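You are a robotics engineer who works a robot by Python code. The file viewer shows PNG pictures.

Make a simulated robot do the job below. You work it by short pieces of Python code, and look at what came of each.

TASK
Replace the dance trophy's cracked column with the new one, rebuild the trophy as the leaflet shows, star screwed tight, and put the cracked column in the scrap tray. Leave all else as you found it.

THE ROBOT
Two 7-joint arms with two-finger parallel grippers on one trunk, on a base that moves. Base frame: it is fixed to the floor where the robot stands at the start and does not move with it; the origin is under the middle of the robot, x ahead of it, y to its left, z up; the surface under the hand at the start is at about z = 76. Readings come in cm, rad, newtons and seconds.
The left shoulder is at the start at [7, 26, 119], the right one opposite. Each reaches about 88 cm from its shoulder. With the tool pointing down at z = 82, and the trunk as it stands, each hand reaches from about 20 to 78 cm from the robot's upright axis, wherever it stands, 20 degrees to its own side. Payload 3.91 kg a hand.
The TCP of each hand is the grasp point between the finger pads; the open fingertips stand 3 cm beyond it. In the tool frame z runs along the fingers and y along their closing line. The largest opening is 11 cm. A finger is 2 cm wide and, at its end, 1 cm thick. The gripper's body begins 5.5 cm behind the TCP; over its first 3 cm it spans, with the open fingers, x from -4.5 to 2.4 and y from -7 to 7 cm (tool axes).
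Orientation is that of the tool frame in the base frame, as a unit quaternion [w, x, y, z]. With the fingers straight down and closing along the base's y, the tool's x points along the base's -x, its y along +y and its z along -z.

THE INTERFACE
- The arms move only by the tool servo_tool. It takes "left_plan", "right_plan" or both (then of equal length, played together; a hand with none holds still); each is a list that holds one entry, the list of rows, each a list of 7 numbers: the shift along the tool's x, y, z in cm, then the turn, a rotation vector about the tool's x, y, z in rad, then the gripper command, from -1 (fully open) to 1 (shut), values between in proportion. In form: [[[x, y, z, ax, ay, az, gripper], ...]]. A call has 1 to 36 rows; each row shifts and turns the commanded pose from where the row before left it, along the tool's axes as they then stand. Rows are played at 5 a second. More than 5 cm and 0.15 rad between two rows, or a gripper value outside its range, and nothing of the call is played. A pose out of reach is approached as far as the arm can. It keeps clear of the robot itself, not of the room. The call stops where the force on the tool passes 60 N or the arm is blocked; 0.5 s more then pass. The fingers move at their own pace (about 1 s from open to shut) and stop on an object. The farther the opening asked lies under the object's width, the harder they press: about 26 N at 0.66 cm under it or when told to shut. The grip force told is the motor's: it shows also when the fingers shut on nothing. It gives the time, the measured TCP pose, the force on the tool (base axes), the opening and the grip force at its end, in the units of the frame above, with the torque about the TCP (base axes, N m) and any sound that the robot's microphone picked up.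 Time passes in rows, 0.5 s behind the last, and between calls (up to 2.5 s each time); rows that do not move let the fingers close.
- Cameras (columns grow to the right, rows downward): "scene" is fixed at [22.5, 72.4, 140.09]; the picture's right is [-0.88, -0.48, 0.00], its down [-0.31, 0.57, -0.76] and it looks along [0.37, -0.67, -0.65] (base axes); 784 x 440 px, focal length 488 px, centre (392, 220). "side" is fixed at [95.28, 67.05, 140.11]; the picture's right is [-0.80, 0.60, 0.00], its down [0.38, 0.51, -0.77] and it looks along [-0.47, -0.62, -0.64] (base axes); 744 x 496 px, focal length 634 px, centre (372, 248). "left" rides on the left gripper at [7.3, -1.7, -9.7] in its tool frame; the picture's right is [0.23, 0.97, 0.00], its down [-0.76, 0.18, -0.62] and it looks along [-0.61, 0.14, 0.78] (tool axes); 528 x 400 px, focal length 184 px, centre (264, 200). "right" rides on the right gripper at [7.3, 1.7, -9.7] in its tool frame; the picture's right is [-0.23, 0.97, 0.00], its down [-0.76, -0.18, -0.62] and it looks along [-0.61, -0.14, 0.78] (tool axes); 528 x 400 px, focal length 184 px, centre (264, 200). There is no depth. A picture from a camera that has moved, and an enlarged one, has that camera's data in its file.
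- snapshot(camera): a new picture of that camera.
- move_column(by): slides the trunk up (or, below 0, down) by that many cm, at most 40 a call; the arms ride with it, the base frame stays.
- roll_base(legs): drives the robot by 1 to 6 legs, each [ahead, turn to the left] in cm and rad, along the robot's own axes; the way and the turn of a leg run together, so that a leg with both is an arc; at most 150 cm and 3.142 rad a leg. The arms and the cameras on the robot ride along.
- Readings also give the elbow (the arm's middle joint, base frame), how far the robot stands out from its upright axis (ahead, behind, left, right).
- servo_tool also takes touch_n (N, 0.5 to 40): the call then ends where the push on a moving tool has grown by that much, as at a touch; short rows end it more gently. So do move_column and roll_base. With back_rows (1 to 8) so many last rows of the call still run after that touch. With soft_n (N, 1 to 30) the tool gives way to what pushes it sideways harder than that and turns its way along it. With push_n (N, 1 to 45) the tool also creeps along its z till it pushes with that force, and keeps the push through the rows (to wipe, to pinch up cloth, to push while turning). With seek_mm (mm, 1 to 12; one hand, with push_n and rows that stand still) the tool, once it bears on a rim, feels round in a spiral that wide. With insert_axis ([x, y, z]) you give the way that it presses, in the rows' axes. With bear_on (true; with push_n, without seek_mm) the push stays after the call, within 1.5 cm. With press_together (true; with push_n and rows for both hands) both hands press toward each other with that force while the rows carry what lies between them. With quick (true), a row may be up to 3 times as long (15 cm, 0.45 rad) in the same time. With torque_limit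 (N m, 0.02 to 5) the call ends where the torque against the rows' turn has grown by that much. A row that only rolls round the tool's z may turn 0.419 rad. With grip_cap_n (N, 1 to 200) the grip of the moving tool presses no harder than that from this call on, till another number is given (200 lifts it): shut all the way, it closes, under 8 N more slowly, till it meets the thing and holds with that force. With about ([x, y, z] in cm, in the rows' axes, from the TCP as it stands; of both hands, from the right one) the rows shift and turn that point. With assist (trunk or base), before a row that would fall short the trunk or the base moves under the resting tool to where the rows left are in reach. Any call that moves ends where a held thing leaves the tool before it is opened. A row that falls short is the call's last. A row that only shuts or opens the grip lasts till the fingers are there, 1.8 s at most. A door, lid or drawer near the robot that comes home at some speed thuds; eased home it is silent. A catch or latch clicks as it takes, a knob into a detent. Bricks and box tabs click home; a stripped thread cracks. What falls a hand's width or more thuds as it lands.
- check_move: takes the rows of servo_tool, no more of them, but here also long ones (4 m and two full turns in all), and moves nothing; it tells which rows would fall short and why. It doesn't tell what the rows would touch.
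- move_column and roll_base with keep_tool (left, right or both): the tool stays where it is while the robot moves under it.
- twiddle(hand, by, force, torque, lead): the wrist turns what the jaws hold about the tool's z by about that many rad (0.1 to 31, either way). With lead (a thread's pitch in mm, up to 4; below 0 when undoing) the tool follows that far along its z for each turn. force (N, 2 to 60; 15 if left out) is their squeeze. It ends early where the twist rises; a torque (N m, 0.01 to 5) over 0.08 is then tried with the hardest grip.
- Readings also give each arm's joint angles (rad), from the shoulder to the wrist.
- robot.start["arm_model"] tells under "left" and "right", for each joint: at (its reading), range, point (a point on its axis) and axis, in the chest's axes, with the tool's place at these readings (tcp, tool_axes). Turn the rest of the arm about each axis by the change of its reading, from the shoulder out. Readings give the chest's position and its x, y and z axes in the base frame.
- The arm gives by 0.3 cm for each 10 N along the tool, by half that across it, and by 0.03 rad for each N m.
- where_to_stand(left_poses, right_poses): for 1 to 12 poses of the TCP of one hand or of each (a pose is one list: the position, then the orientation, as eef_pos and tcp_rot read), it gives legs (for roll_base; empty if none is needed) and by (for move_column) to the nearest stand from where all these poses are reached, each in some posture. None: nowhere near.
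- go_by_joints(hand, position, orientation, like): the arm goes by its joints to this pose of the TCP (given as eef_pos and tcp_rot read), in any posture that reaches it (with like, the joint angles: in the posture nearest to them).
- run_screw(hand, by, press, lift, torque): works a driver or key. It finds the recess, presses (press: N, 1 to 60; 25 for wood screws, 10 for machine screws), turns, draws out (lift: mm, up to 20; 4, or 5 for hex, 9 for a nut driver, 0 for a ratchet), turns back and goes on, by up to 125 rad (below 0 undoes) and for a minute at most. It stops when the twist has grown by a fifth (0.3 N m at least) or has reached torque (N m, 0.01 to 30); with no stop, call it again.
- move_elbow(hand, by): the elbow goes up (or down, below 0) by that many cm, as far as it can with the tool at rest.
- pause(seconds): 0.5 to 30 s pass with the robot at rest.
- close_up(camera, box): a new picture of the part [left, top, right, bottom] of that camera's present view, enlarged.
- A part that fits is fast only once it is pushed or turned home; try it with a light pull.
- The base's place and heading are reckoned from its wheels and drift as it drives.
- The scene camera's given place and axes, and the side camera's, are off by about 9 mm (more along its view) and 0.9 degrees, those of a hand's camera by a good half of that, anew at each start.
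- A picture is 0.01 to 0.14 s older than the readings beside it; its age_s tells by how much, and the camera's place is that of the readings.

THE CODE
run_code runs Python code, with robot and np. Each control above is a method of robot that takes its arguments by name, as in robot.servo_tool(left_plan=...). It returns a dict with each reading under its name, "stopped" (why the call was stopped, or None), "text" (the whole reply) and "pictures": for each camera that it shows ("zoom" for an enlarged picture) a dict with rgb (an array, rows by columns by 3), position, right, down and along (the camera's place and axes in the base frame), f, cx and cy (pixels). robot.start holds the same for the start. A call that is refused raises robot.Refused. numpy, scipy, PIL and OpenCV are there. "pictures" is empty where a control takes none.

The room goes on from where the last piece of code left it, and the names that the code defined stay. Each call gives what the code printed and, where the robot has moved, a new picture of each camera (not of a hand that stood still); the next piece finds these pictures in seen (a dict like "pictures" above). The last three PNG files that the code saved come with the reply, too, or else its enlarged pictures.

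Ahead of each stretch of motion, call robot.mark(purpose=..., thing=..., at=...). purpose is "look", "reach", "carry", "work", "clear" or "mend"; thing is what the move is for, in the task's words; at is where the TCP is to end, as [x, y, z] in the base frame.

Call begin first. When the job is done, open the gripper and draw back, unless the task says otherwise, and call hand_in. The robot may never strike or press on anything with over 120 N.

Request:
begin()

```text
The code runs in /workdir/runs/start0.
clock: 0.0
left_eef_pos: [58.01, 28.53, 106.63]
left_tcp_rot: [-0.002, 0.0, 1.0, 0.0]
left_wrist_force: [0.5, -0.1, -0.5]
left_wrist_torque: [0.0, 0.01, 0.0]
left_opening: 11.01
left_finger_force: 0.1
left_joint angles: [2.051, 0.517, -1.976, 1.475, -1.459, 0.426, 2.468]
left_elbow: [38.09, 42.1, 133.68]
right_eef_pos: [50.39, -17.85, 101.14]
right_tcp_rot: [0.0, 0.0, 1.0, 0.0]
right_wrist_force: [-0.2, -0.1, 0.4]
right_wrist_torque: [0.0, 0.0, -0.01]
right_opening: 11.0
right_finger_force: 0.0
right_joint angles: [1.883, 0.449, -1.74, 1.861, -1.459, 0.26, 2.972]
right_elbow: [40.81, -39.98, 129.59]
trunk travel left (down, up): [-70.0, 24.0]
robot x, y, heading: [0.07, -0.23, 0.004]
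stands out: [63.3, 28.4, 50.3, 46.2]
chest position: [0.07, -0.18, 118.99]
chest axes: [[1.0, 0.0, -0.0002], [0.0, 1.0, 0.0], [0.0002, 0.0, 1.0]]
at 0 s; pictures: scene, right, left, side
```

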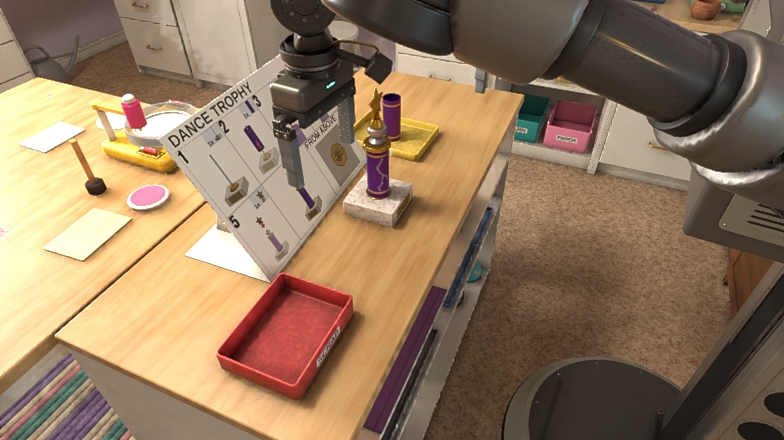

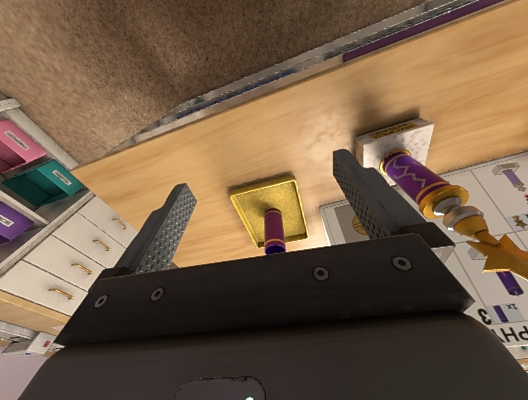

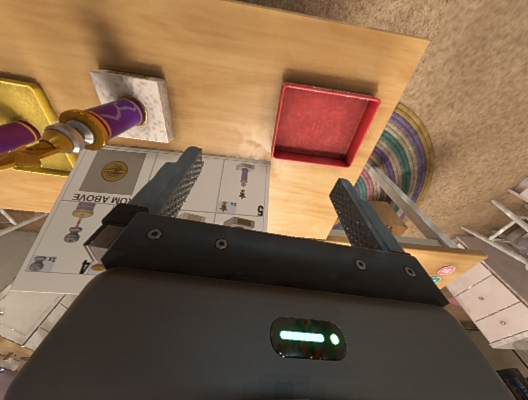

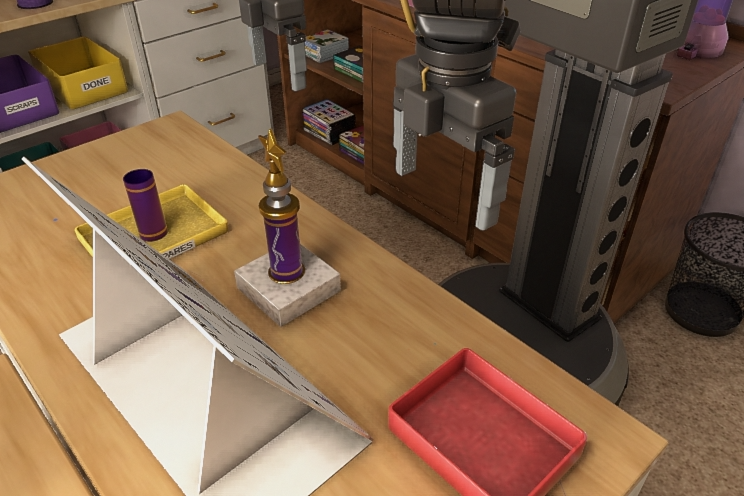

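```python
from PIL import Image
import os
def save(p,name):
    Image.fromarray(p['rgb']).save(name)
r=robot.close_up(camera='scene',box=[160,50,380,290]); save(r['pictures']['zoom'],'a.png')
r=robot.close_up(camera='scene',box=[320,70,450,230]); save(r['pictures']['zoom'],'b.png')
r=robot.close_up(camera='side',box=[210,110,370,330]); save(r['pictures']['zoom'],'c.png')
print(r['text']); print({k:v for k,v in r['pictures']['zoom'].items() if k!='rgb'}, r['pictures']['zoom']['rgb'].shape)
print(robot.start.keys()); print(robot.start['arm_model'])
```

```text
2.25 times; it has an f, cx and cy of its own
{'position': array([ 95.28,  67.05, 140.11]), 'right': array([-0.798 ,  0.6026,  0.    ]), 'down': array([ 0.3829,  0.5071, -0.7722]), 'along': array([-0.4653, -0.6162, -0.6354]), 'f': 1429.4, 'cx': 556.9, 'cy': 311.1, 'age_s': 0.092} (496, 744, 3)
dict_keys(['stopped', 'text', 'clock', 'left_eef_pos', 'left_tcp_rot', 'left_wrist_force', 'left_wrist_torque', 'left_opening', 'left_finger_force', 'left_joint angles', 'left_elbow', 'right_eef_pos', 'right_tcp_rot', 'right_wrist_force', 'right_wrist_torque', 'right_opening', 'right_finger_force', 'right_joint angles', 'right_elbow', 'trunk travel left (down, up)', 'robot x, y, heading', 'stands out', 'chest position', 'chest axes', 'pictures', 'arm_model'])
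{'left': {'at': [2.05076, 0.51627, -1.97606, 1.4748, -1.45997, 0.42656, 2.4679], 'range': [[-1.15192, 2.96706], [-0.40143, 2.56563], [-2.56563, 2.56563], [0.03491, 2.51327], [-1.46608, 1.46608], [-2.00713, 2.00713], [-3.00197, 3.00197]], 'point': [[6.98, 18.77, 0.01], [6.98, 26.01, 0.01], [15.73, 31.61, 4.57], [37.97, 42.21, 14.78], [55.4, 26.61, 13.72], [57.9, 28.61, 6.66], [57.9, 28.61, 1.16]], 'axis': [[0.0, -1.0, 0.0], [-0.462, 0.0, 0.8869], [-0.7713, -0.4936, -0.4018], [0.252, 0.3429, -0.905], [-0.7117, -0.568, -0.4133], [-0.6238, 0.7816, 0.0002], [0.0005, 0.0001, 1.0]], 'slides': [False, False, False, False, False, False, False], 'tcp': [57.89, 28.61, -12.34], 'tool_axes': [[-1.0, 0.0, 0.0005], [0.0, 1.0, -0.0001], [-0.0005, -0.0001, -1.0]]}, 'right': {'at': [1.88286, 0.44855, -1.74079, 1.86035, -1.45997, 0.25988, 2.97299], 'range': [[-1.15192, 2.96706], [-0.40143, 2.56563], [-2.56563, 2.56563], [0.03491, 2.51327], [-1.46608, 1.46608], [-2.00713, 2.00713], [-3.00197, 3.00197]], 'point': [[6.98, -18.78, 0.01], [6.98, -26.02, 0.01], [16.71, -30.94, 3.15], [40.85, -39.68, 10.39], [48.32, -17.56, 8.69], [50.28, -17.89, 1.2], [50.28, -17.9, -4.3]], 'axis': [[0.0, -1.0, 0.0], [0.3072, 0.0, -0.9517], [0.8575, -0.4337, 0.2768], [-0.2329, 0.1525, 0.9605], [0.9528, -0.1621, 0.2567], [0.1678, 0.9858, -0.0006], [-0.0004, -0.0005, -1.0]], 'slides': [False, False, False, False, False, False, False], 'tcp': [50.28, -17.9, -17.8], 'tool_axes': [[-1.0, 0.0, 0.0004], [0.0, 1.0, -0.0005], [-0.0004, -0.0005, -1.0]]}}
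at 0 s; pictures: a.png, b.png, c.png
```

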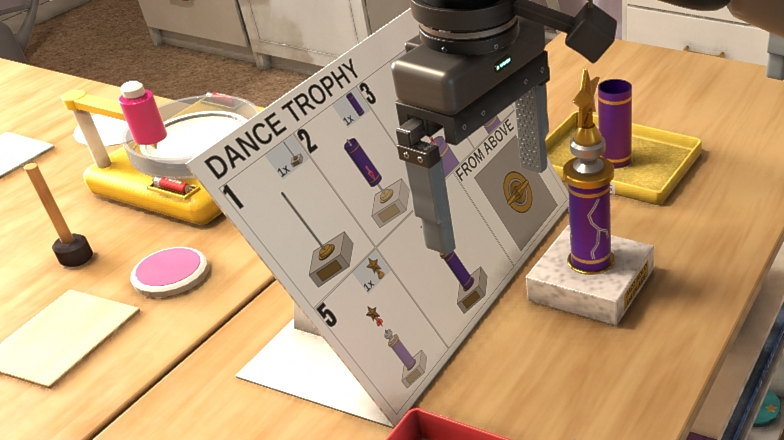

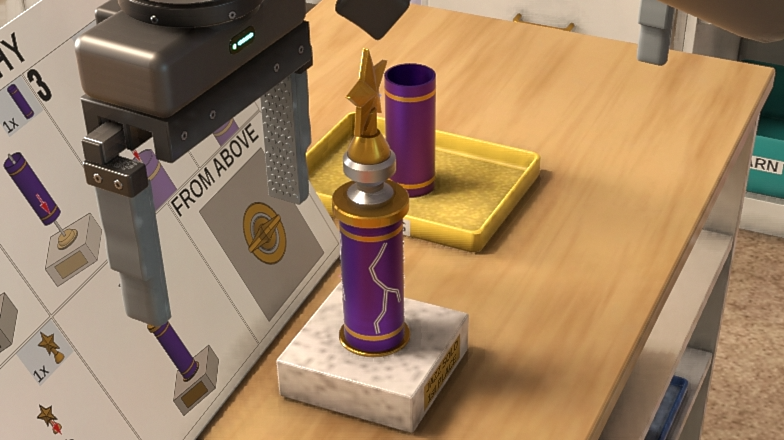

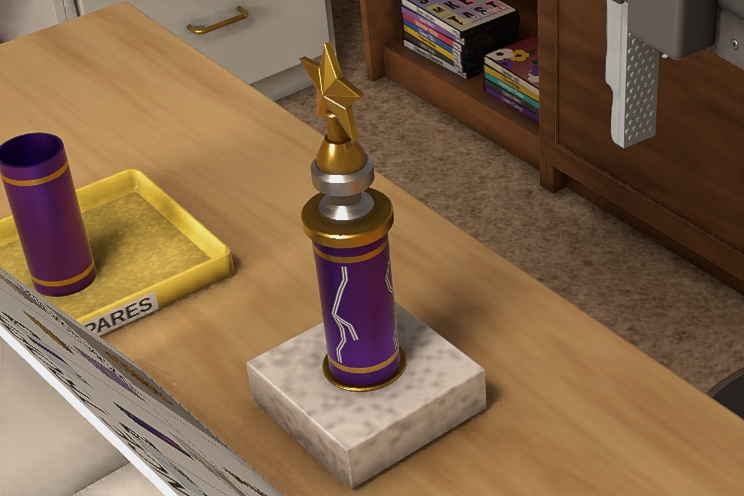

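```python
r=robot.close_up(camera='left',box=[0,130,280,320]); p=r['pictures']['zoom']; Image.fromarray(p['rgb'][::-1,::-1]).save('a.png')
r=robot.close_up(camera='right',box=[300,100,528,330]); p=r['pictures']['zoom']; Image.fromarray(p['rgb'][::-1,::-1]).save('b.png')
r=robot.close_up(camera='scene',box=[175,95,305,215]); save(r['pictures']['zoom'],'c.png')
for k,v in robot.start['pictures'].items(): print(k,{a:b for a,b in v.items() if a!='rgb'})
```

```text
scene {'position': array([ 22.5 ,  72.4 , 140.09]), 'right': array([-0.8768, -0.4808,  0.    ]), 'down': array([-0.312 ,  0.5689, -0.7609]), 'along': array([ 0.3659, -0.6672, -0.6488]), 'f': 488.3, 'cx': 392.0, 'cy': 220.0, 'age_s': 0.079}
right {'position': array([ 43.05, -16.1 , 110.88]), 'right': array([ 0.227 ,  0.9739, -0.0018]), 'down': array([ 0.7623, -0.1765,  0.6227]), 'along': array([ 0.6061, -0.1427, -0.7824]), 'f': 183.9, 'cx': 264.0, 'cy': 200.0, 'age_s': 0.068}
left {'position': array([ 50.58,  26.87, 116.52]), 'right': array([-2.27e-01,  9.74e-01, -6.00e-04]), 'down': array([0.7621, 0.178 , 0.6226]), 'along': array([ 0.6065,  0.1408, -0.7825]), 'f': 183.9, 'cx': 264.0, 'cy': 200.0, 'age_s': 0.076}
side {'position': array([ 95.28,  67.05, 140.11]), 'right': array([-0.798 ,  0.6026,  0.    ]), 'down': array([ 0.3829,  0.5071, -0.7722]), 'along': array([-0.4653, -0.6162, -0.6354]), 'f': 634.0, 'cx': 372.0, 'cy': 248.0, 'age_s': 0.092}
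at 0 s; pictures: a.png, b.png, c.png
```

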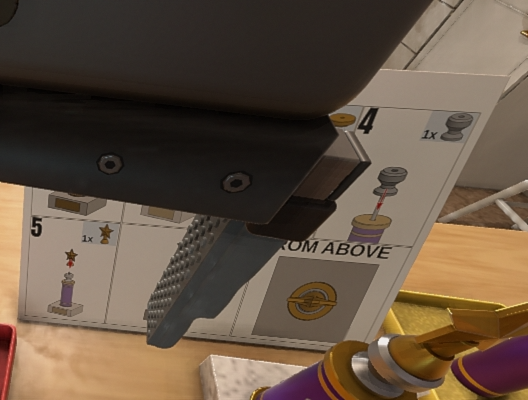

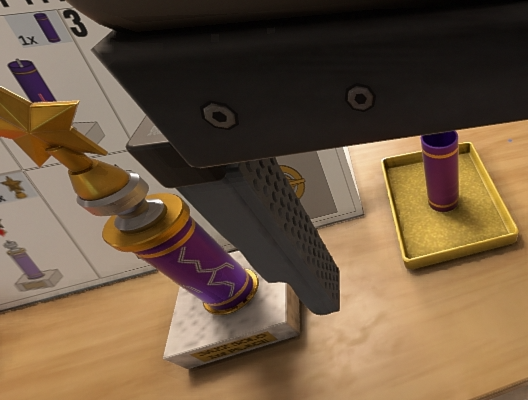

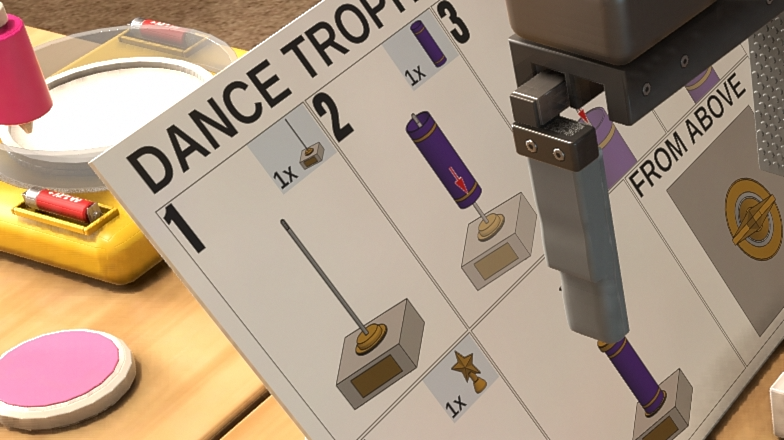

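```python
def ray(p,u,v):
    d=np.array(p['along'])+np.array(p['right'])*(u-p['cx'])/p['f']+np.array(p['down'])*(v-p['cy'])/p['f']
    return np.array(p['position'],float),d/np.linalg.norm(d)
def onz(p,u,v,z):
    o,d=ray(p,u,v); return o+d*(z-o[2])/d[2]
def proj(p,X):
    X=np.array(X,float)-p['position']; z=X@p['along']
    return np.stack([p['cx']+p['f']*(X@p['right'])/z,p['cy']+p['f']*(X@p['down'])/z],-1)
def tri(*obs):
    A=np.zeros((3,3));b=np.zeros(3);R=[]
    for p,u,v in obs:
        o,d=ray(p,u,v);M=np.eye(3)-np.outer(d,d);A+=M;b+=M@o;R.append((o,M))
    X=np.linalg.solve(A,b)
    return X,[round(float(np.linalg.norm(M@(X-o))),2) for o,M in R]
def zoom(cam,box,name=None):
    p=robot.close_up(camera=cam,box=box)['pictures']['zoom']
    if name: save(p,name)
    return p
Z={}
Z['sc_top']=zoom('scene',[340,82,420,160],'a.png')
Z['si_top']=zoom('side',[230,122,330,226],'b.png')
Z['leaf']=zoom('scene',[235,120,375,280],'c.png')
for k in Z: print(k,Z[k]['f'],Z[k]['cx'],Z[k]['cy'])
```

```text
sc_top 2754.6 459.7 778.5
si_top 3023.8 810.8 600.9
leaf 1342.9 631.2 275.0
at 0 s; pictures: a.png, b.png, c.png
```

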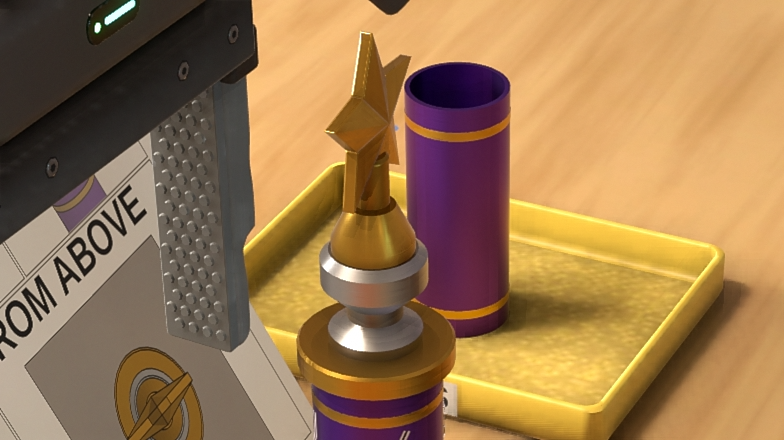

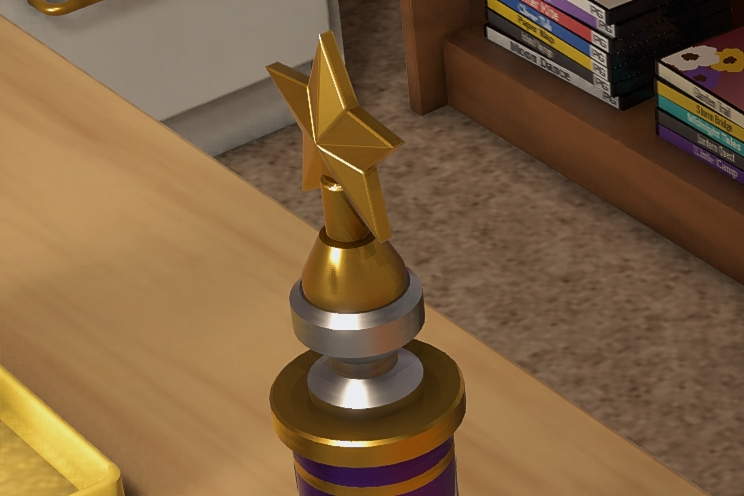

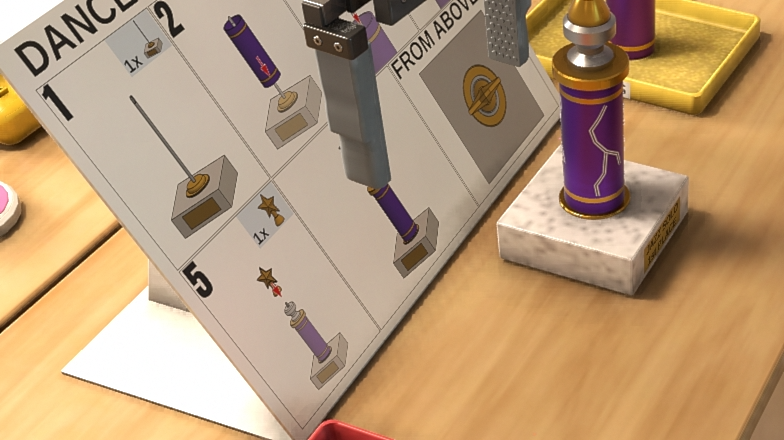

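```python
Z['r_tr']=zoom('right',[345,105,528,290],'a.png')
Z['l_tr']=zoom('left',[0,55,185,200],'b.png')
Z['r_sp']=zoom('right',[215,160,325,265],'c.png')
print(tri((Z['sc_top'],366,33),(Z['si_top'],326,33)))
print(tri((Z['sc_top'],327,131),(Z['si_top'],402,142)))
print(tri((Z['sc_top'],408,56),(Z['si_top'],268,66)))
Z['sc_b']=zoom('scene',[330,140,430,235]); save(Z['sc_b'],'d.png')
Z['si_b']=zoom('side',[225,205,350,330]); save(Z['si_b'],'e.png')
import cv2
Image.fromarray(np.concatenate([Z['r_tr']['rgb'],Z['l_tr']['rgb'],Z['r_sp']['rgb']],1)).save('a.png')
os.remove('b.png');os.remove('c.png')
```

```text
(array([ 63.39962985,   3.99802125, 102.15179123]), [0.26, 0.26])
(array([ 63.11243628,   6.96152894, 100.23608176]), [0.27, 0.27])
(array([63.68875747,  0.94219493, 99.97251489]), [0.31, 0.31])
at 0 s; pictures: d.png, e.png, a.png
```

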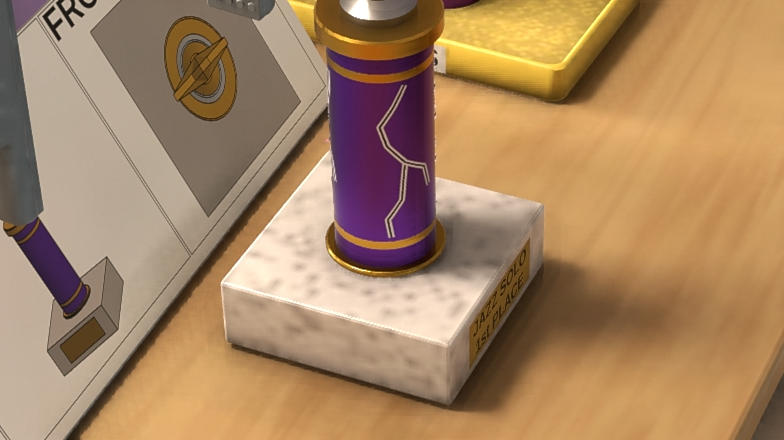

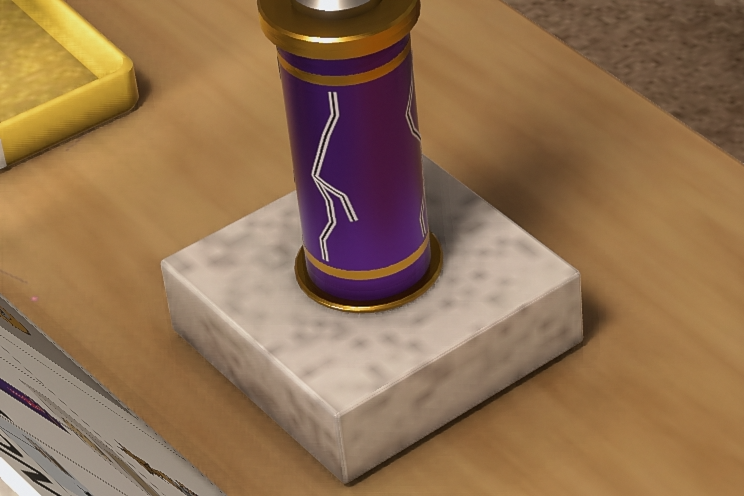

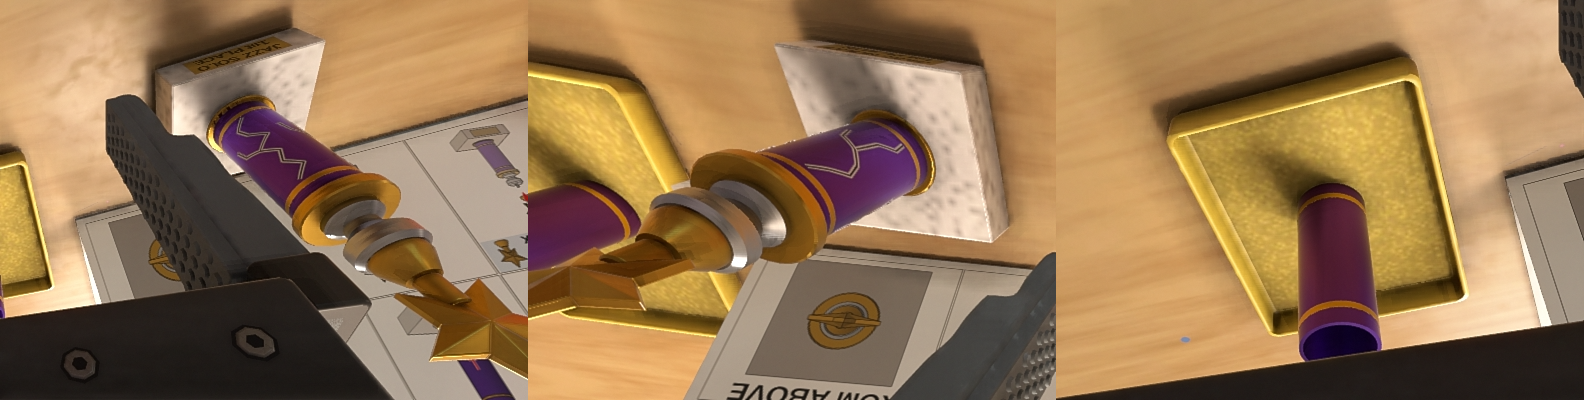

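```python
sb,ib,rt,lt=Z['sc_b'],Z['si_b'],Z['r_tr'],Z['l_tr']
print('++ top',tri((sb,222,284),(ib,340,414)),tri((sb,222,284),(ib,340,414),(lt,465,241)))
print('-+ top',tri((sb,449,344),(ib,581,272)),tri((rt,325,42),(lt,450,72)),tri((sb,449,344),(ib,581,272),(rt,325,42),(lt,450,72)))
print('-- top',tri((rt,171,84),(lt,248,44)),tri((sb,543,205),(rt,171,84),(lt,248,44)))
print('++ bot',tri((sb,226,343),(ib,346,483)),tri((sb,226,343),(ib,346,483),(lt,480,219)))
print('-+ bot',tri((sb,449,404),(ib,583,341)),tri((sb,449,404),(ib,583,341),(rt,293,29)))
S=robot.start['pictures']
for nm,p,pts in [('sc',sb,[(222,284),(449,344),(543,205)]),('si',ib,[(162,264),(340,414),(581,272)]),('r',rt,[(171,84),(325,42)]),('l',lt,[(248,44),(450,72),(465,241)])]:
    print(nm,[onz(p,*q,79).round(2) for q in pts])
print('red',[onz(S['scene'],*q,79).round(1) for q in [(282,273),(354,296),(300,392),(218,352)]])
print('red',[onz(S['side'],*q,79).round(1) for q in [(466,349),(586,435),(389,408)]])
print('red',[onz(S['left'],*q,79).round(1) for q in [(283,84),(381,99),(350,166),(272,156)]])
print('yel',[onz(S['side'],*q,77.5).round(1) for q in [(185,185),(227,222),(76,228)]])
print('yel',[onz(Z['r_sp'],u-1056,v,77.5).round(1) for u,v in [(1170,135),(1418,72),(1467,298),(1275,335)]])
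print('leaf',tri((S['scene'],272,282),(S['side'],371,439)),tri((S['scene'],160,141),(S['side'],233,360)))
print('leaf',onz(S['scene'],364,172,76),onz(S['left'],268,164,76),onz(S['left'],78,148,76), onz(S['right'],319,207,76))
print('newcol',tri((S['side'],139,178),(Z['sc_top'],457,86)))
```

```text
++ top (array([68.20912739,  9.85823106, 78.89414911]), [0.53, 0.53]) (array([68.43254837, 10.60311895, 79.50817207]), [0.91, 0.41, 0.63])
-+ top (array([57.48093075,  8.96512669, 79.09671158]), [0.57, 0.57]) (array([58.64872694, 10.20579679, 77.93768717]), [0.31, 0.31]) (array([57.91871473,  9.62690632, 79.19486841]), [1.15, 0.21, 0.61, 1.15])
-- top (array([59.59653319, -1.55210954, 78.30765088]), [0.03, 0.03]) (array([59.08734687, -1.81971291, 79.02472773]), [0.79, 0.18, 0.76])
++ bot (array([68.30463174,  9.80594428, 75.48493813]), [0.53, 0.53]) (array([68.39385875, 10.35868726, 75.88450818]), [0.77, 0.41, 0.42])
-+ bot (array([57.52134934,  8.93170698, 75.67106775]), [0.61, 0.61]) (array([57.77332517,  8.96523174, 75.81760045]), [0.62, 0.69, 0.45])
sc [array([68.37,  9.21, 79.  ]), array([57.73,  8.04, 79.  ]), array([58.73, -2.7 , 79.  ])]
si [array([6.969e+01, 6.000e-02, 7.900e+01]), array([68.45, 10.67, 79.  ]), array([57.71,  9.65, 79.  ])]
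r [array([59.28, -1.86, 79.  ]), array([58.47,  9.36, 79.  ])]
l [array([59.41, -1.02, 79.  ]), array([58.13, 10.77, 79.  ]), array([69.22, 10.73, 79.  ])]
red [array([66.7, 30.9, 79. ]), array([53.2, 29.3, 79. ]), array([50.6, 47.3, 79. ]), array([65. , 47.9, 79. ])]
red [array([53.2, 31.1, 79. ]), array([51.3, 48.4, 79. ]), array([66.6, 32.3, 79. ])]
red [array([53.8, 31. , 79. ]), array([52., 49., 79.]), array([65.6, 50.4, 79. ]), array([67.3, 32.5, 79. ])]
yel [array([ 65.2, -27.6,  77.5]), array([ 64.3, -13.3,  77.5]), array([ 84.5, -26.6,  77.5])]
yel [array([ 65.9, -29.3,  77.5]), array([ 64.8, -14.3,  77.5]), array([ 84.9, -13.2,  77.5]), array([ 86. , -27.9,  77.5])]
leaf (array([69.20009175, 31.86114633, 75.60360827]), [0.6, 0.6]) (array([ 83.96707262,  33.43843553, 101.13382055]), [0.26, 0.26])
leaf [72.39242861 -5.26155904 76.        ] [70.84800934 32.56634319 76.        ] [ 76.83075043 -10.97302178  76.        ] [75.34677307 -9.58321497 76.        ]
newcol (array([ 74.1615547 , -21.18867265,  86.50858087]), [0.61, 0.61])
at 0 s; pictures: none, as the robot has not moved
```

```python
from scipy.spatial.transform import Rotation as Rot
def Rq(q): return Rot.from_quat([q[1],q[2],q[3],q[0]])
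def qR(R):
    q=R.as_quat(); return [float(q[3]),float(q[0]),float(q[1]),float(q[2])]
R0=Rq([0,0,1,0])
def Rz(deg): return Rot.from_euler('z',deg,degrees=True)
def down(yaw): return Rz(yaw)*R0
def pose(p,R): return [float(x) for x in p]+qR(R)
last=robot.start
def cur(h): return np.array(last[h+'_eef_pos'],float),Rq(last[h+'_tcp_rot'])
def rel(p0,Ra,p1,Rb,g):
    return [float(x) for x in Ra.inv().apply(np.array(p1)-p0)]+[float(x) for x in (Ra.inv()*Rb).as_rotvec()]+[float(g)]
def chk(h,wps):
    p,R=cur(h);rows=[]
    for q,Q in wps:
        rows.append(rel(p,R,q,Q,-1));p,R=np.array(q,float),Q
    r=robot.check_move(**{h+'_plan':[rows]}); return r['text']
print(robot.where_to_stand(right_poses=[pose([74.5,-21,85],down(0)),pose([74.5,-21,108],down(0)),pose([63.6,4.4,99],down(95)),pose([63.6,4.4,108],down(0))],left_poses=[pose([63.6,4.4,108],down(0)),pose([59,40,85],down(0))]))
print(chk('right',[([74.5,-21,95],down(0)),([74.5,-21,85],down(0)),([74.5,-21,95],down(0)),([63.6,4.4,108],down(0)),([63.6,4.4,88],down(0))]))
print(chk('right',[([60,-5,108],down(45)),([63.6,4.4,108],down(95)),([63.6,4.4,99],down(95)),([63.6,4.4,99],down(185)),([63.6,4.4,99],down(275)),([63.6,4.4,99],down(365))]))
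print(chk('left',[([63.6,4.4,108],down(0)),([63.6,4.4,88],down(0))]))
```

```text
{'stopped': None, 'text': 'legs: [[0.0, 0.464], [16.77, 0.0], [0.0, -0.464]]\nby: 0.0', 'legs': [[0.0, 0.464], [16.77, 0.0], [0.0, -0.464]], 'by': 0.0, 'pictures': {}}
right hand would fall short: row 1, 2, 3, 4, 5 (row 1: joint 3 at its end (1 is at the shoulder); short by 3.7 cm and 0.0 rad; the last pose is in reach with the trunk moved by -10.0 cm; with assist the robot looks for a place from which the rows are in reach)
right hand would fall short: row 2, 3, 4, 6 (row 2: the arm would meet the robot's body; short by 2.0 cm and 0.175 rad; another posture of the arm reaches the last pose; with assist the robot looks for a place from which the rows are in reach)
every row is in reach
at 0 s; pictures: scene, side
```

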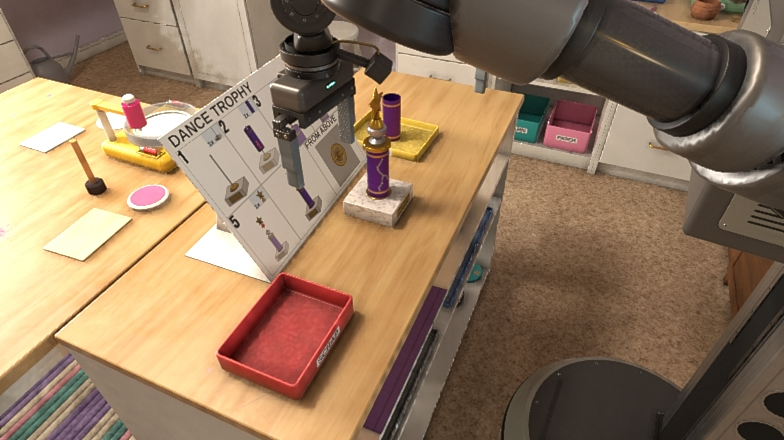

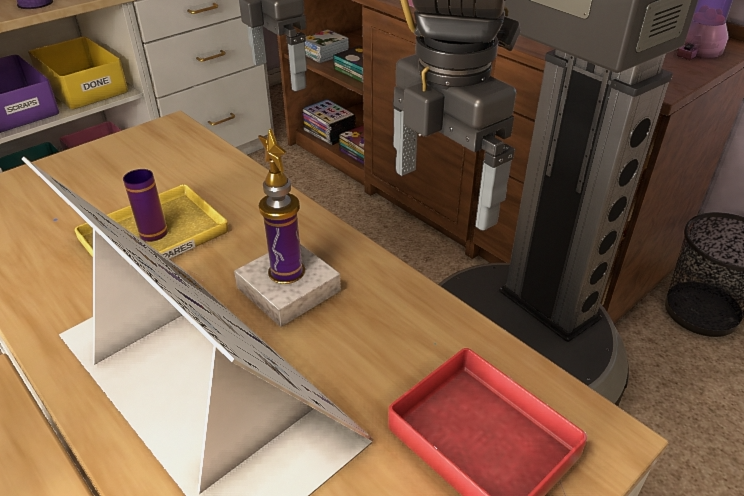

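```python
print('edge',[onz(S['scene'],*q,76).round(1) for q in [(523,95),(440,270),(365,425)]],[onz(S['side'],*q,76).round(1) for q in [(180,112),(667,441)]],[onz(S['left'],*q,76).round(1) for q in [(430,41),(235,0)]],[onz(S['right'],*q,76).round(1) for q in [(73,168),(510,0)]])
AM=robot.start['arm_model']
def fk(h,q,chest=np.array([0,0,119.])):
    m=AM[h];R=np.eye(3);t=np.zeros(3);pts=[];axs=[]
    for i in range(7):
        a=np.array(m['axis'][i]);a=a/np.linalg.norm(a);p=np.array(m['point'][i])
        pts.append(R@p+t+chest);axs.append(R@a)
        Ri=Rot.from_rotvec(a*(q[i]-m['at'][i])).as_matrix()
        t=R@(p-Ri@p)+t;R=R@Ri
    return R@np.array(m['tcp'])+t+chest,R@np.array(m['tool_axes']).T,np.array(pts),np.array(axs)
from scipy.optimize import least_squares
def ik(h,p,R,q0,chest,mar=0.0):
    rg=np.array(AM[h]['range']);lo=rg[:,0]+mar;hi=rg[:,1]-mar
    Rm=R.as_matrix();q0=np.clip(q0,lo+1e-4,hi-1e-4)
    def f(q):
        P,M,_,_=fk(h,q,chest)
        return np.concatenate([P-p,30*Rot.from_matrix(M@Rm.T).as_rotvec(),0.05*(q-q0)])
    s=least_squares(f,q0,bounds=(lo,hi),max_nfev=60)
    return s.x,np.linalg.norm(s.fun[:6])
qr=np.array(last['right_joint angles']);ql=np.array(last['left_joint angles'])
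np.set_printoptions(precision=2,suppress=True,linewidth=160)
for dx,dz in [(0,0),(10,0),(12,-5),(12,0)]:
    ch=np.array([dx,0,119+dz]);print('stand',dx,dz)
    for h,p,yaw in [('right',[74.5,-21,85],0),('right',[74.5,-21,100],0),('right',[63.6,4.4,108],0),('right',[63.6,4.4,99],95),('right',[63.6,4.4,88],0),('right',[57,-10,78.5],0),('left',[63.6,4.4,108],0),('left',[63.6,4.4,99],0),('left',[63.6,4.4,88],0),('left',[59,40,85],0)]:
        q,e=ik(h,np.array(p,float),down(yaw),qr if h=='right' else ql,ch)
        print(h,p,yaw,q,round(e,2),fk(h,q,ch)[2][3])
```

```text
edge [array([ 52.2, -60.5,  76. ]), array([44.4, 14.5, 76. ]), array([41.3, 45.8, 76. ])] [array([ 53.5, -56.8,  76. ]), array([42.2, 53.7, 76. ])] [array([42.7, 53.4, 76. ]), array([45.4, 21.1, 76. ])] [array([ 52.4, -60.2,  76. ]), array([45. , 16.2, 76. ])]
stand 0 0
right [74.5, -21, 85] 0 [ 1.53 -0.06 -2.57  0.38 -0.92  0.84  2.36] 2.88 [ 44.52 -22.07 114.95]
right [74.5, -21, 100] 0 [ 1.8  -0.05 -2.57  0.5  -1.11  0.96  2.28] 2.8 [ 44.3  -22.4  124.99]
right [63.6, 4.4, 108] 0 [ 2.09 -0.4  -2.57  0.8  -0.81  1.14  3.  ] 0.73 [ 37.94  -9.68 133.71]
right [63.6, 4.4, 99] 95 [ 1.94 -0.4  -2.57  0.81 -0.77  0.98  1.38] 0.28 [ 39.81  -9.68 128.85]
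right [63.6, 4.4, 88] 0 [ 1.71 -0.4  -2.57  0.73 -0.78  0.81  3.  ] 0.68 [ 41.18  -9.68 121.26]
right [57, -10, 78.5] 0 [ 1.49  0.12 -2.    1.24 -1.14  0.06  2.73] 0.0 [ 44.68 -27.58 114.81]
left [63.6, 4.4, 108] 0 [ 2.03 -0.21 -2.28  0.8  -1.31  0.87  2.54] 0.0 [ 40.53  15.71 133.48]
left [63.6, 4.4, 99] 0 [ 1.85 -0.15 -2.1   0.86 -1.31  0.58  2.57] 0.0 [ 43.01  17.87 127.75]
left [63.6, 4.4, 88] 0 [ 1.65 -0.15 -2.13  0.81 -1.19  0.44  2.59] 0.0 [ 43.99  17.71 120.4 ]
left [59, 40, 85] 0 [ 1.69  0.67 -2.14  1.3  -1.11  0.22  2.23] 0.0 [ 38.34  47.31 120.96]
stand 10 0
right [74.5, -21, 85] 0 [ 1.61  0.23 -2.04  1.01 -1.19  0.27  2.4 ] 0.0 [ 54.5  -31.86 119.  ]
right [74.5, -21, 100] 0 [ 1.89  0.23 -2.06  1.09 -1.34  0.46  2.41] 0.0 [ 53.03 -32.11 129.26]
right [63.6, 4.4, 108] 0 [ 2.02 -0.19 -1.8   1.16 -1.47  0.53  2.89] 0.0 [ 50.3  -16.02 134.23]
right [63.6, 4.4, 99] 95 [ 1.97 -0.19 -2.05  1.31 -1.13  0.52  1.44] 0.0 [ 51.27 -16.04 131.89]
right [63.6, 4.4, 88] 0 [ 1.64 -0.18 -1.91  1.18 -1.27  0.2   2.95] 0.0 [ 53.64 -16.29 120.67]
right [57, -10, 78.5] 0 [ 1.38  0.24 -1.8   1.68 -1.32 -0.21  3.  ] 0.0 [ 53.65 -32.23 111.39]
left [63.6, 4.4, 108] 0 [ 2.02  0.06 -1.78  1.44 -1.45  0.47  2.93] 0.0 [ 51.44  25.36 134.92]
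left [63.6, 4.4, 99] 0 [ 1.86  0.07 -1.82  1.5  -1.36  0.3   2.99] 0.0 [ 53.58  25.85 129.06]
left [63.6, 4.4, 88] 0 [ 1.66  0.06 -1.9   1.45 -1.26  0.13  2.97] 0.0 [ 54.86  25.27 121.4 ]
left [59, 40, 85] 0 [ 1.73  0.89 -2.11  1.78 -1.14  0.01  2.43] 0.0 [ 42.72  53.8  121.41]
stand 12 -5
right [74.5, -21, 85] 0 [ 1.71  0.3  -2.01  1.21 -1.24  0.26  2.5 ] 0.0 [ 55.79 -34.45 117.92]
right [74.5, -21, 100] 0 [ 1.97  0.27 -1.98  1.19 -1.44  0.46  2.43] 0.0 [ 53.77 -33.55 127.22]
right [63.6, 4.4, 108] 0 [ 2.14 -0.18 -1.81  1.21 -1.47  0.65  2.92] 0.0 [ 50.22 -16.29 133.27]
right [63.6, 4.4, 99] 95 [ 2.08 -0.17 -2.    1.4  -1.14  0.58  1.5 ] 0.0 [ 51.73 -16.86 130.89]
right [63.6, 4.4, 88] 0 [ 1.67 -0.14 -1.72  1.29 -1.44  0.14  3.  ] 0.0 [ 55.9  -17.77 117.17]
right [57, -10, 78.5] 0 [ 1.38  0.29 -1.64  1.76 -1.47 -0.17  3.  ] 2.19 [ 55.45 -33.86 106.95]
left [63.6, 4.4, 108] 0 [ 2.14  0.07 -1.78  1.48 -1.47  0.58  2.96] 0.0 [ 51.34  25.59 133.84]
left [63.6, 4.4, 99] 0 [ 1.92  0.09 -1.72  1.54 -1.47  0.36  3.  ] 0.55 [ 54.8   26.45 126.57]
left [63.6, 4.4, 88] 0 [ 1.65  0.1  -1.69  1.54 -1.47  0.09  3.  ] 0.27 [ 56.83  26.77 116.83]
left [59, 40, 85] 0 [ 1.84  0.95 -2.09  1.91 -1.24  0.05  2.5 ] 0.0 [ 42.69  55.23 119.04]
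stand 12 0
right [74.5, -21, 85] 0 [ 1.62  0.28 -2.02  1.16 -1.19  0.21  2.48] 0.0 [ 56.11 -33.92 119.44]
right [74.5, -21, 100] 0 [ 1.88  0.3  -1.97  1.23 -1.38  0.38  2.48] 0.0 [ 54.61 -34.36 129.14]
right [63.6, 4.4, 108] 0 [ 2.02 -0.15 -1.75  1.27 -1.47  0.5   2.98] 0.0 [ 52.51 -17.22 134.48]
right [63.6, 4.4, 99] 95 [ 1.95 -0.16 -1.96  1.39 -1.19  0.44  1.48] 0.0 [ 53.71 -17.11 131.49]
right [63.6, 4.4, 88] 0 [ 1.61 -0.15 -1.82  1.27 -1.34  0.11  3.  ] 0.0 [ 55.93 -17.32 119.72]
right [57, -10, 78.5] 0 [ 1.27  0.27 -1.63  1.72 -1.47 -0.3   3.  ] 0.55 [ 54.54 -33.18 107.79]
left [63.6, 4.4, 108] 0 [ 2.01  0.09 -1.73  1.53 -1.47  0.45  3.  ] 0.15 [ 53.46  26.27 134.88]
left [63.6, 4.4, 99] 0 [ 1.8   0.1  -1.7   1.54 -1.47  0.24  3.  ] 0.68 [ 56.04  26.65 127.2 ]
left [63.6, 4.4, 88] 0 [ 1.6   0.09 -1.78  1.52 -1.37  0.03  3.  ] 0.0 [ 56.94  26.41 119.33]
left [59, 40, 85] 0 [ 1.73  0.93 -2.12  1.86 -1.15 -0.02  2.47] 0.0 [ 43.64  54.77 121.39]
at 0 s; pictures: none, as the robot has not moved
```

```python
def show(r):
    global last
    last=r
    print('stopped:',r['stopped'])
    print(r['text'])
robot.mark(purpose='reach',thing='dance trophy',at=[60.4,-17.85,101.1])
r=robot.roll_base(legs=[[10,0]]); show(r)
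```

```text
stopped: None
clock: 1.9
left_eef_pos: [68.23, 28.7, 106.66]
left_tcp_rot: [-0.001, -0.001, 1.0, 0.0]
left_wrist_force: [0.0, 0.7, -0.1]
left_wrist_torque: [0.03, -0.03, 0.0]
left_opening: 11.01
left_finger_force: 0.1
left_joint angles: [2.051, 0.517, -1.976, 1.475, -1.461, 0.426, 2.468]
left_elbow: [48.3, 42.24, 133.93]
right_eef_pos: [60.63, -17.8, 101.23]
right_tcp_rot: [0.0, -0.001, 1.0, 0.0]
right_wrist_force: [-1.1, 0.3, -0.2]
right_wrist_torque: [0.01, -0.01, -0.03]
right_opening: 11.0
right_finger_force: 0.1
right_joint angles: [1.883, 0.449, -1.74, 1.861, -1.461, 0.26, 2.972]
right_elbow: [51.6, -39.53, 129.36]
trunk travel left (down, up): [-70.0, 24.0]
robot x, y, heading: [10.46, 0.14, 0.002]
stands out: [63.2, 28.4, 50.3, 46.2]
chest position: [10.28, 0.07, 119.09]
chest axes: [[1.0, 0.0018, 0.0014], [-0.0018, 1.0, 0.0], [-0.0014, 0.0, 1.0]]
at 2 s; pictures: scene, right, left, side
```

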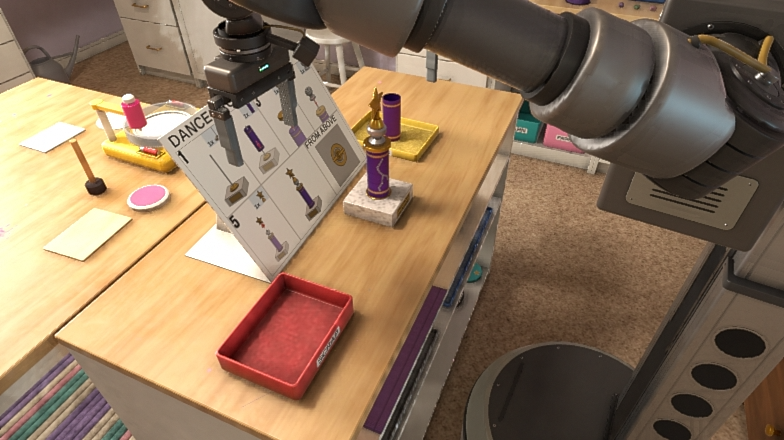

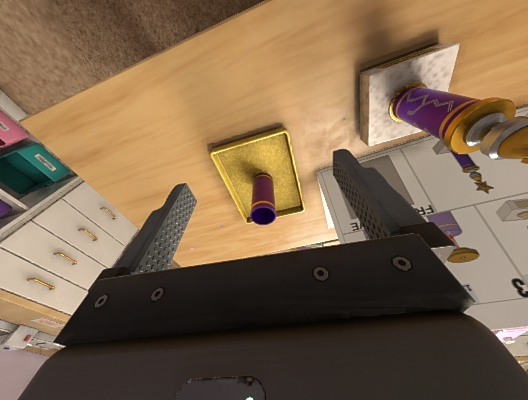

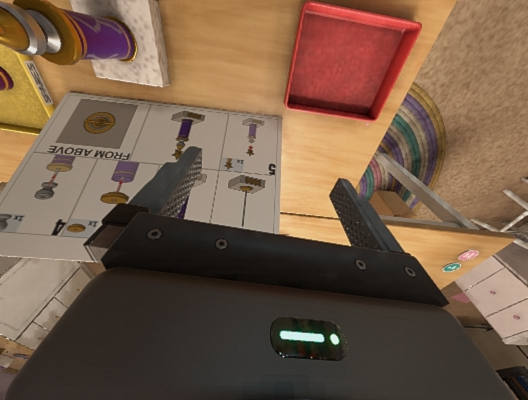

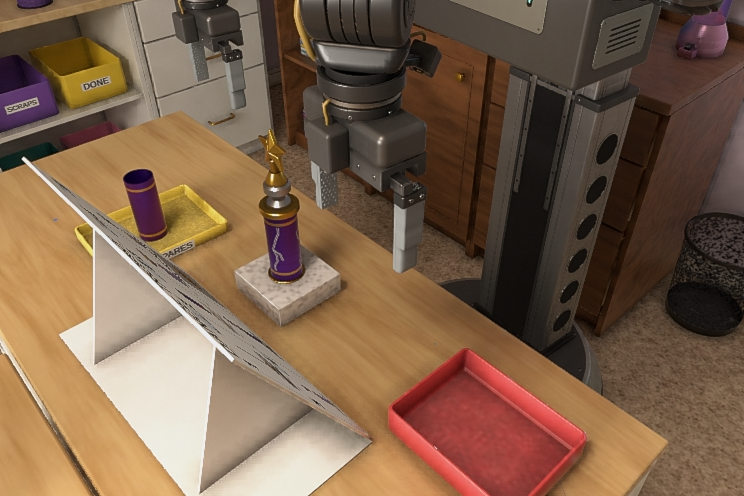

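```python
P1=dict(seen); st1=last
p=zoom('left',[0,85,160,255]); Image.fromarray(p['rgb'][::-1,::-1]).save('a.png'); Z['l_leaf1']=p
p=zoom('left',[135,95,290,235]); Image.fromarray(p['rgb'][::-1,::-1]).save('b.png'); Z['l_leaf2']=p
p=zoom('scene',[245,140,345,270],'c.png')
```

```text
at 2 s; pictures: a.png, b.png, c.png
```

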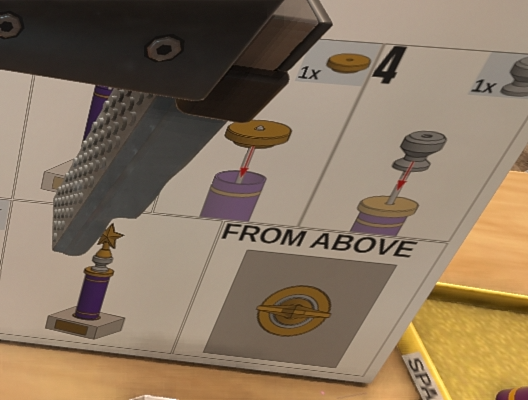

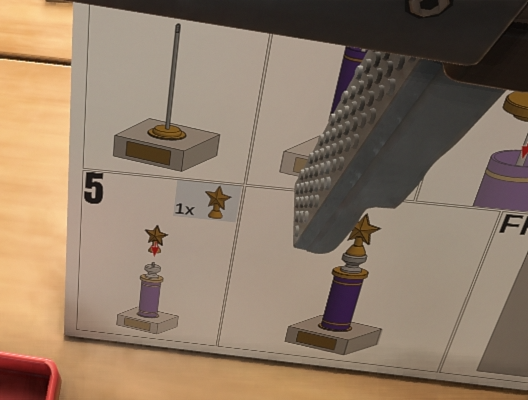

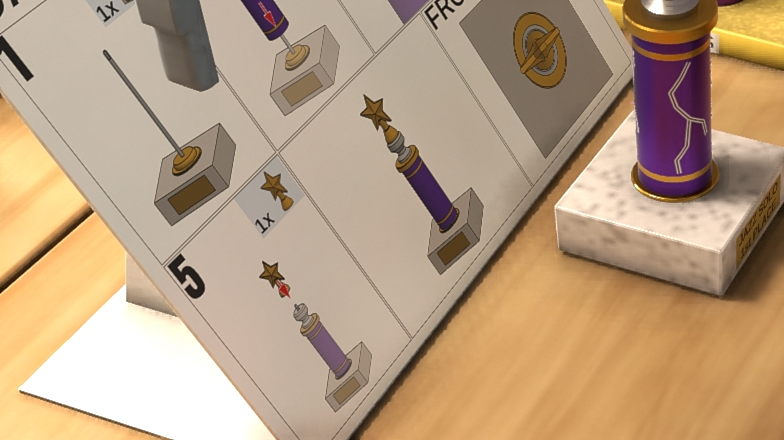

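```python
def fingerbox(T,Rr,op):
    out=[]
    for s in (1,-1):
        out.append([T+Rr.apply([x,s*(op/2+t),3]) for x,t in [(-1,0),(1,0),(1,1),(-1,1)]])
    return np.array(out)
def draw_fingers(img,p,st,hands=('left','right'),col=(0,255,0)):
    for h in hands:
        T=np.array(st[h+'_eef_pos']);Rr=Rq(st[h+'_tcp_rot'])
        for fb in fingerbox(T,Rr,st[h+'_opening']):
            if ((fb-p['position'])@p['along']).min()<1: continue
            uv=proj(p,fb); cv2.polylines(img,[np.round((uv-0.5)*16).astype(np.int32)],True,col,1,cv2.LINE_AA,4)
    return img
Z['si_lf']=zoom('side',[300,165,440,285]); Z['si_rf']=zoom('side',[170,40,270,120]); Z['sc_lf']=zoom('scene',[205,95,320,175])
for k,n in [('si_lf','a.png'),('si_rf','b.png'),('sc_lf','c.png')]:
    Image.fromarray(draw_fingers(Z[k]['rgb'].copy(),Z[k],last)).save(n)
```

```text
at 2 s; pictures: a.png, b.png, c.png
```

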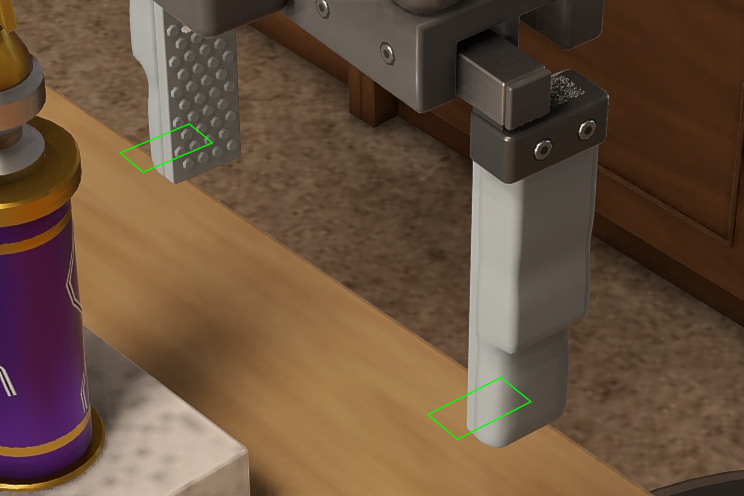

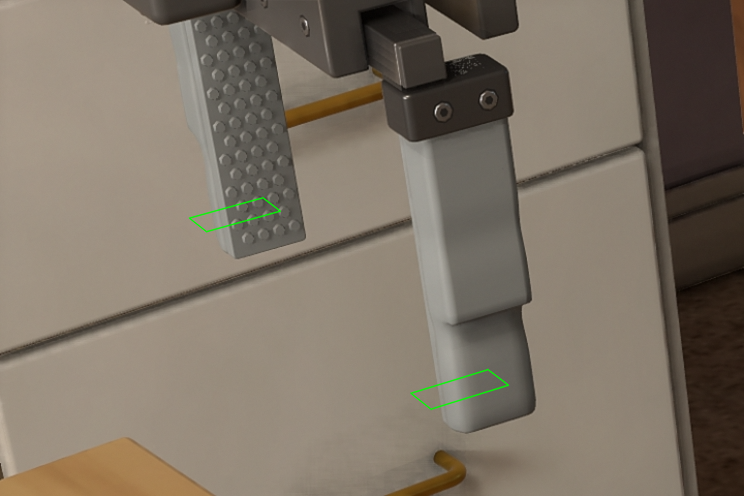

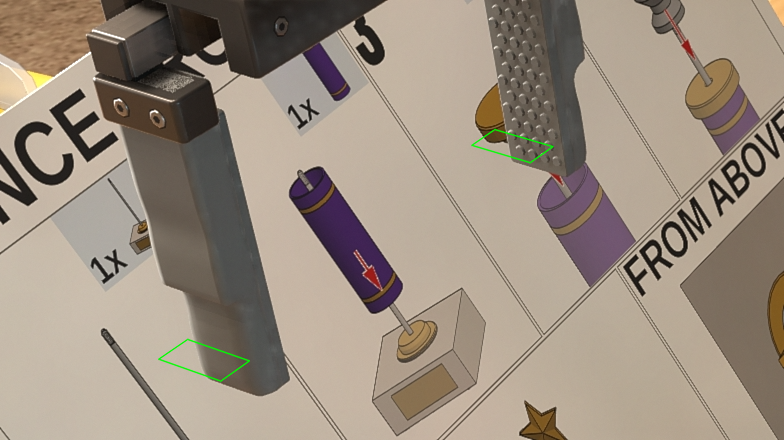

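```python
Z['r1_b']=zoom('right',[325,30,495,185],'a.png')
Z['l1_b']=zoom('left',[60,0,220,120],'b.png')
Z['r1_y']=zoom('right',[165,115,345,240],'c.png')
```

```text
at 2 s; pictures: a.png, b.png, c.png
```

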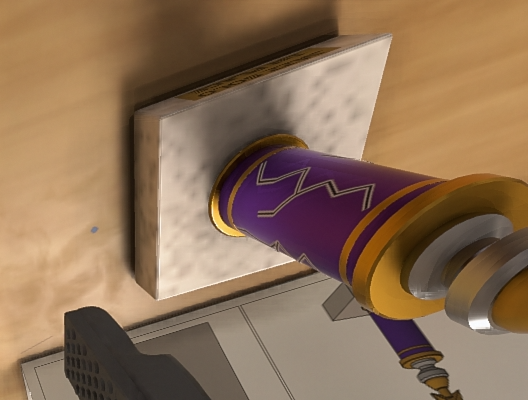

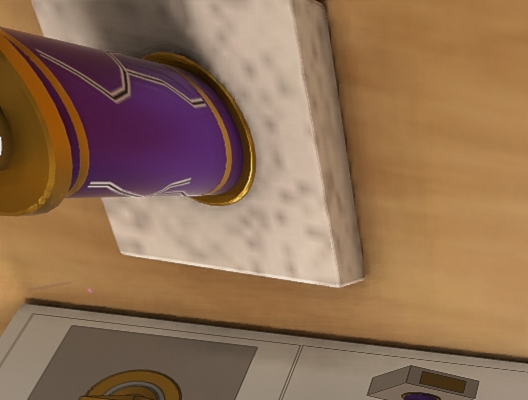

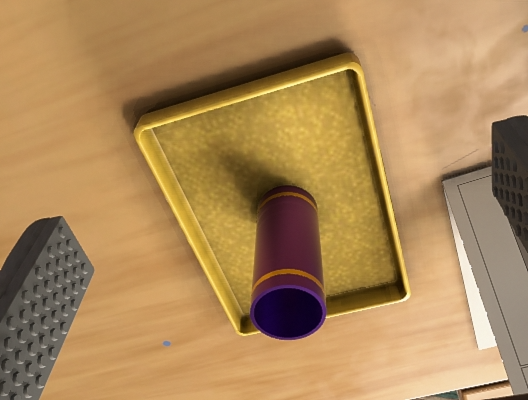

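```python
Z['rf1']=zoom('right',[145,170,225,230]);Z['rf2']=zoom('right',[310,140,390,200]);Z['lf1']=zoom('left',[155,138,235,198]);Z['lf2']=zoom('left',[305,168,385,228])
im=[draw_fingers(Z[k]['rgb'].copy(),Z[k],last,hands=('right',) if k[0]=='r' else ('left',)) for k in ['rf1','rf2','lf1','lf2']]
Image.fromarray(np.concatenate([np.concatenate(im[:2],1),np.concatenate(im[2:],1)],0)).save('a.png')
Z['si_n']=zoom('side',[70,155,240,270],'b.png')
Z['sc_n']=zoom('scene',[345,85,445,165],'c.png')
```

```text
at 2 s; pictures: a.png, b.png, c.png
```

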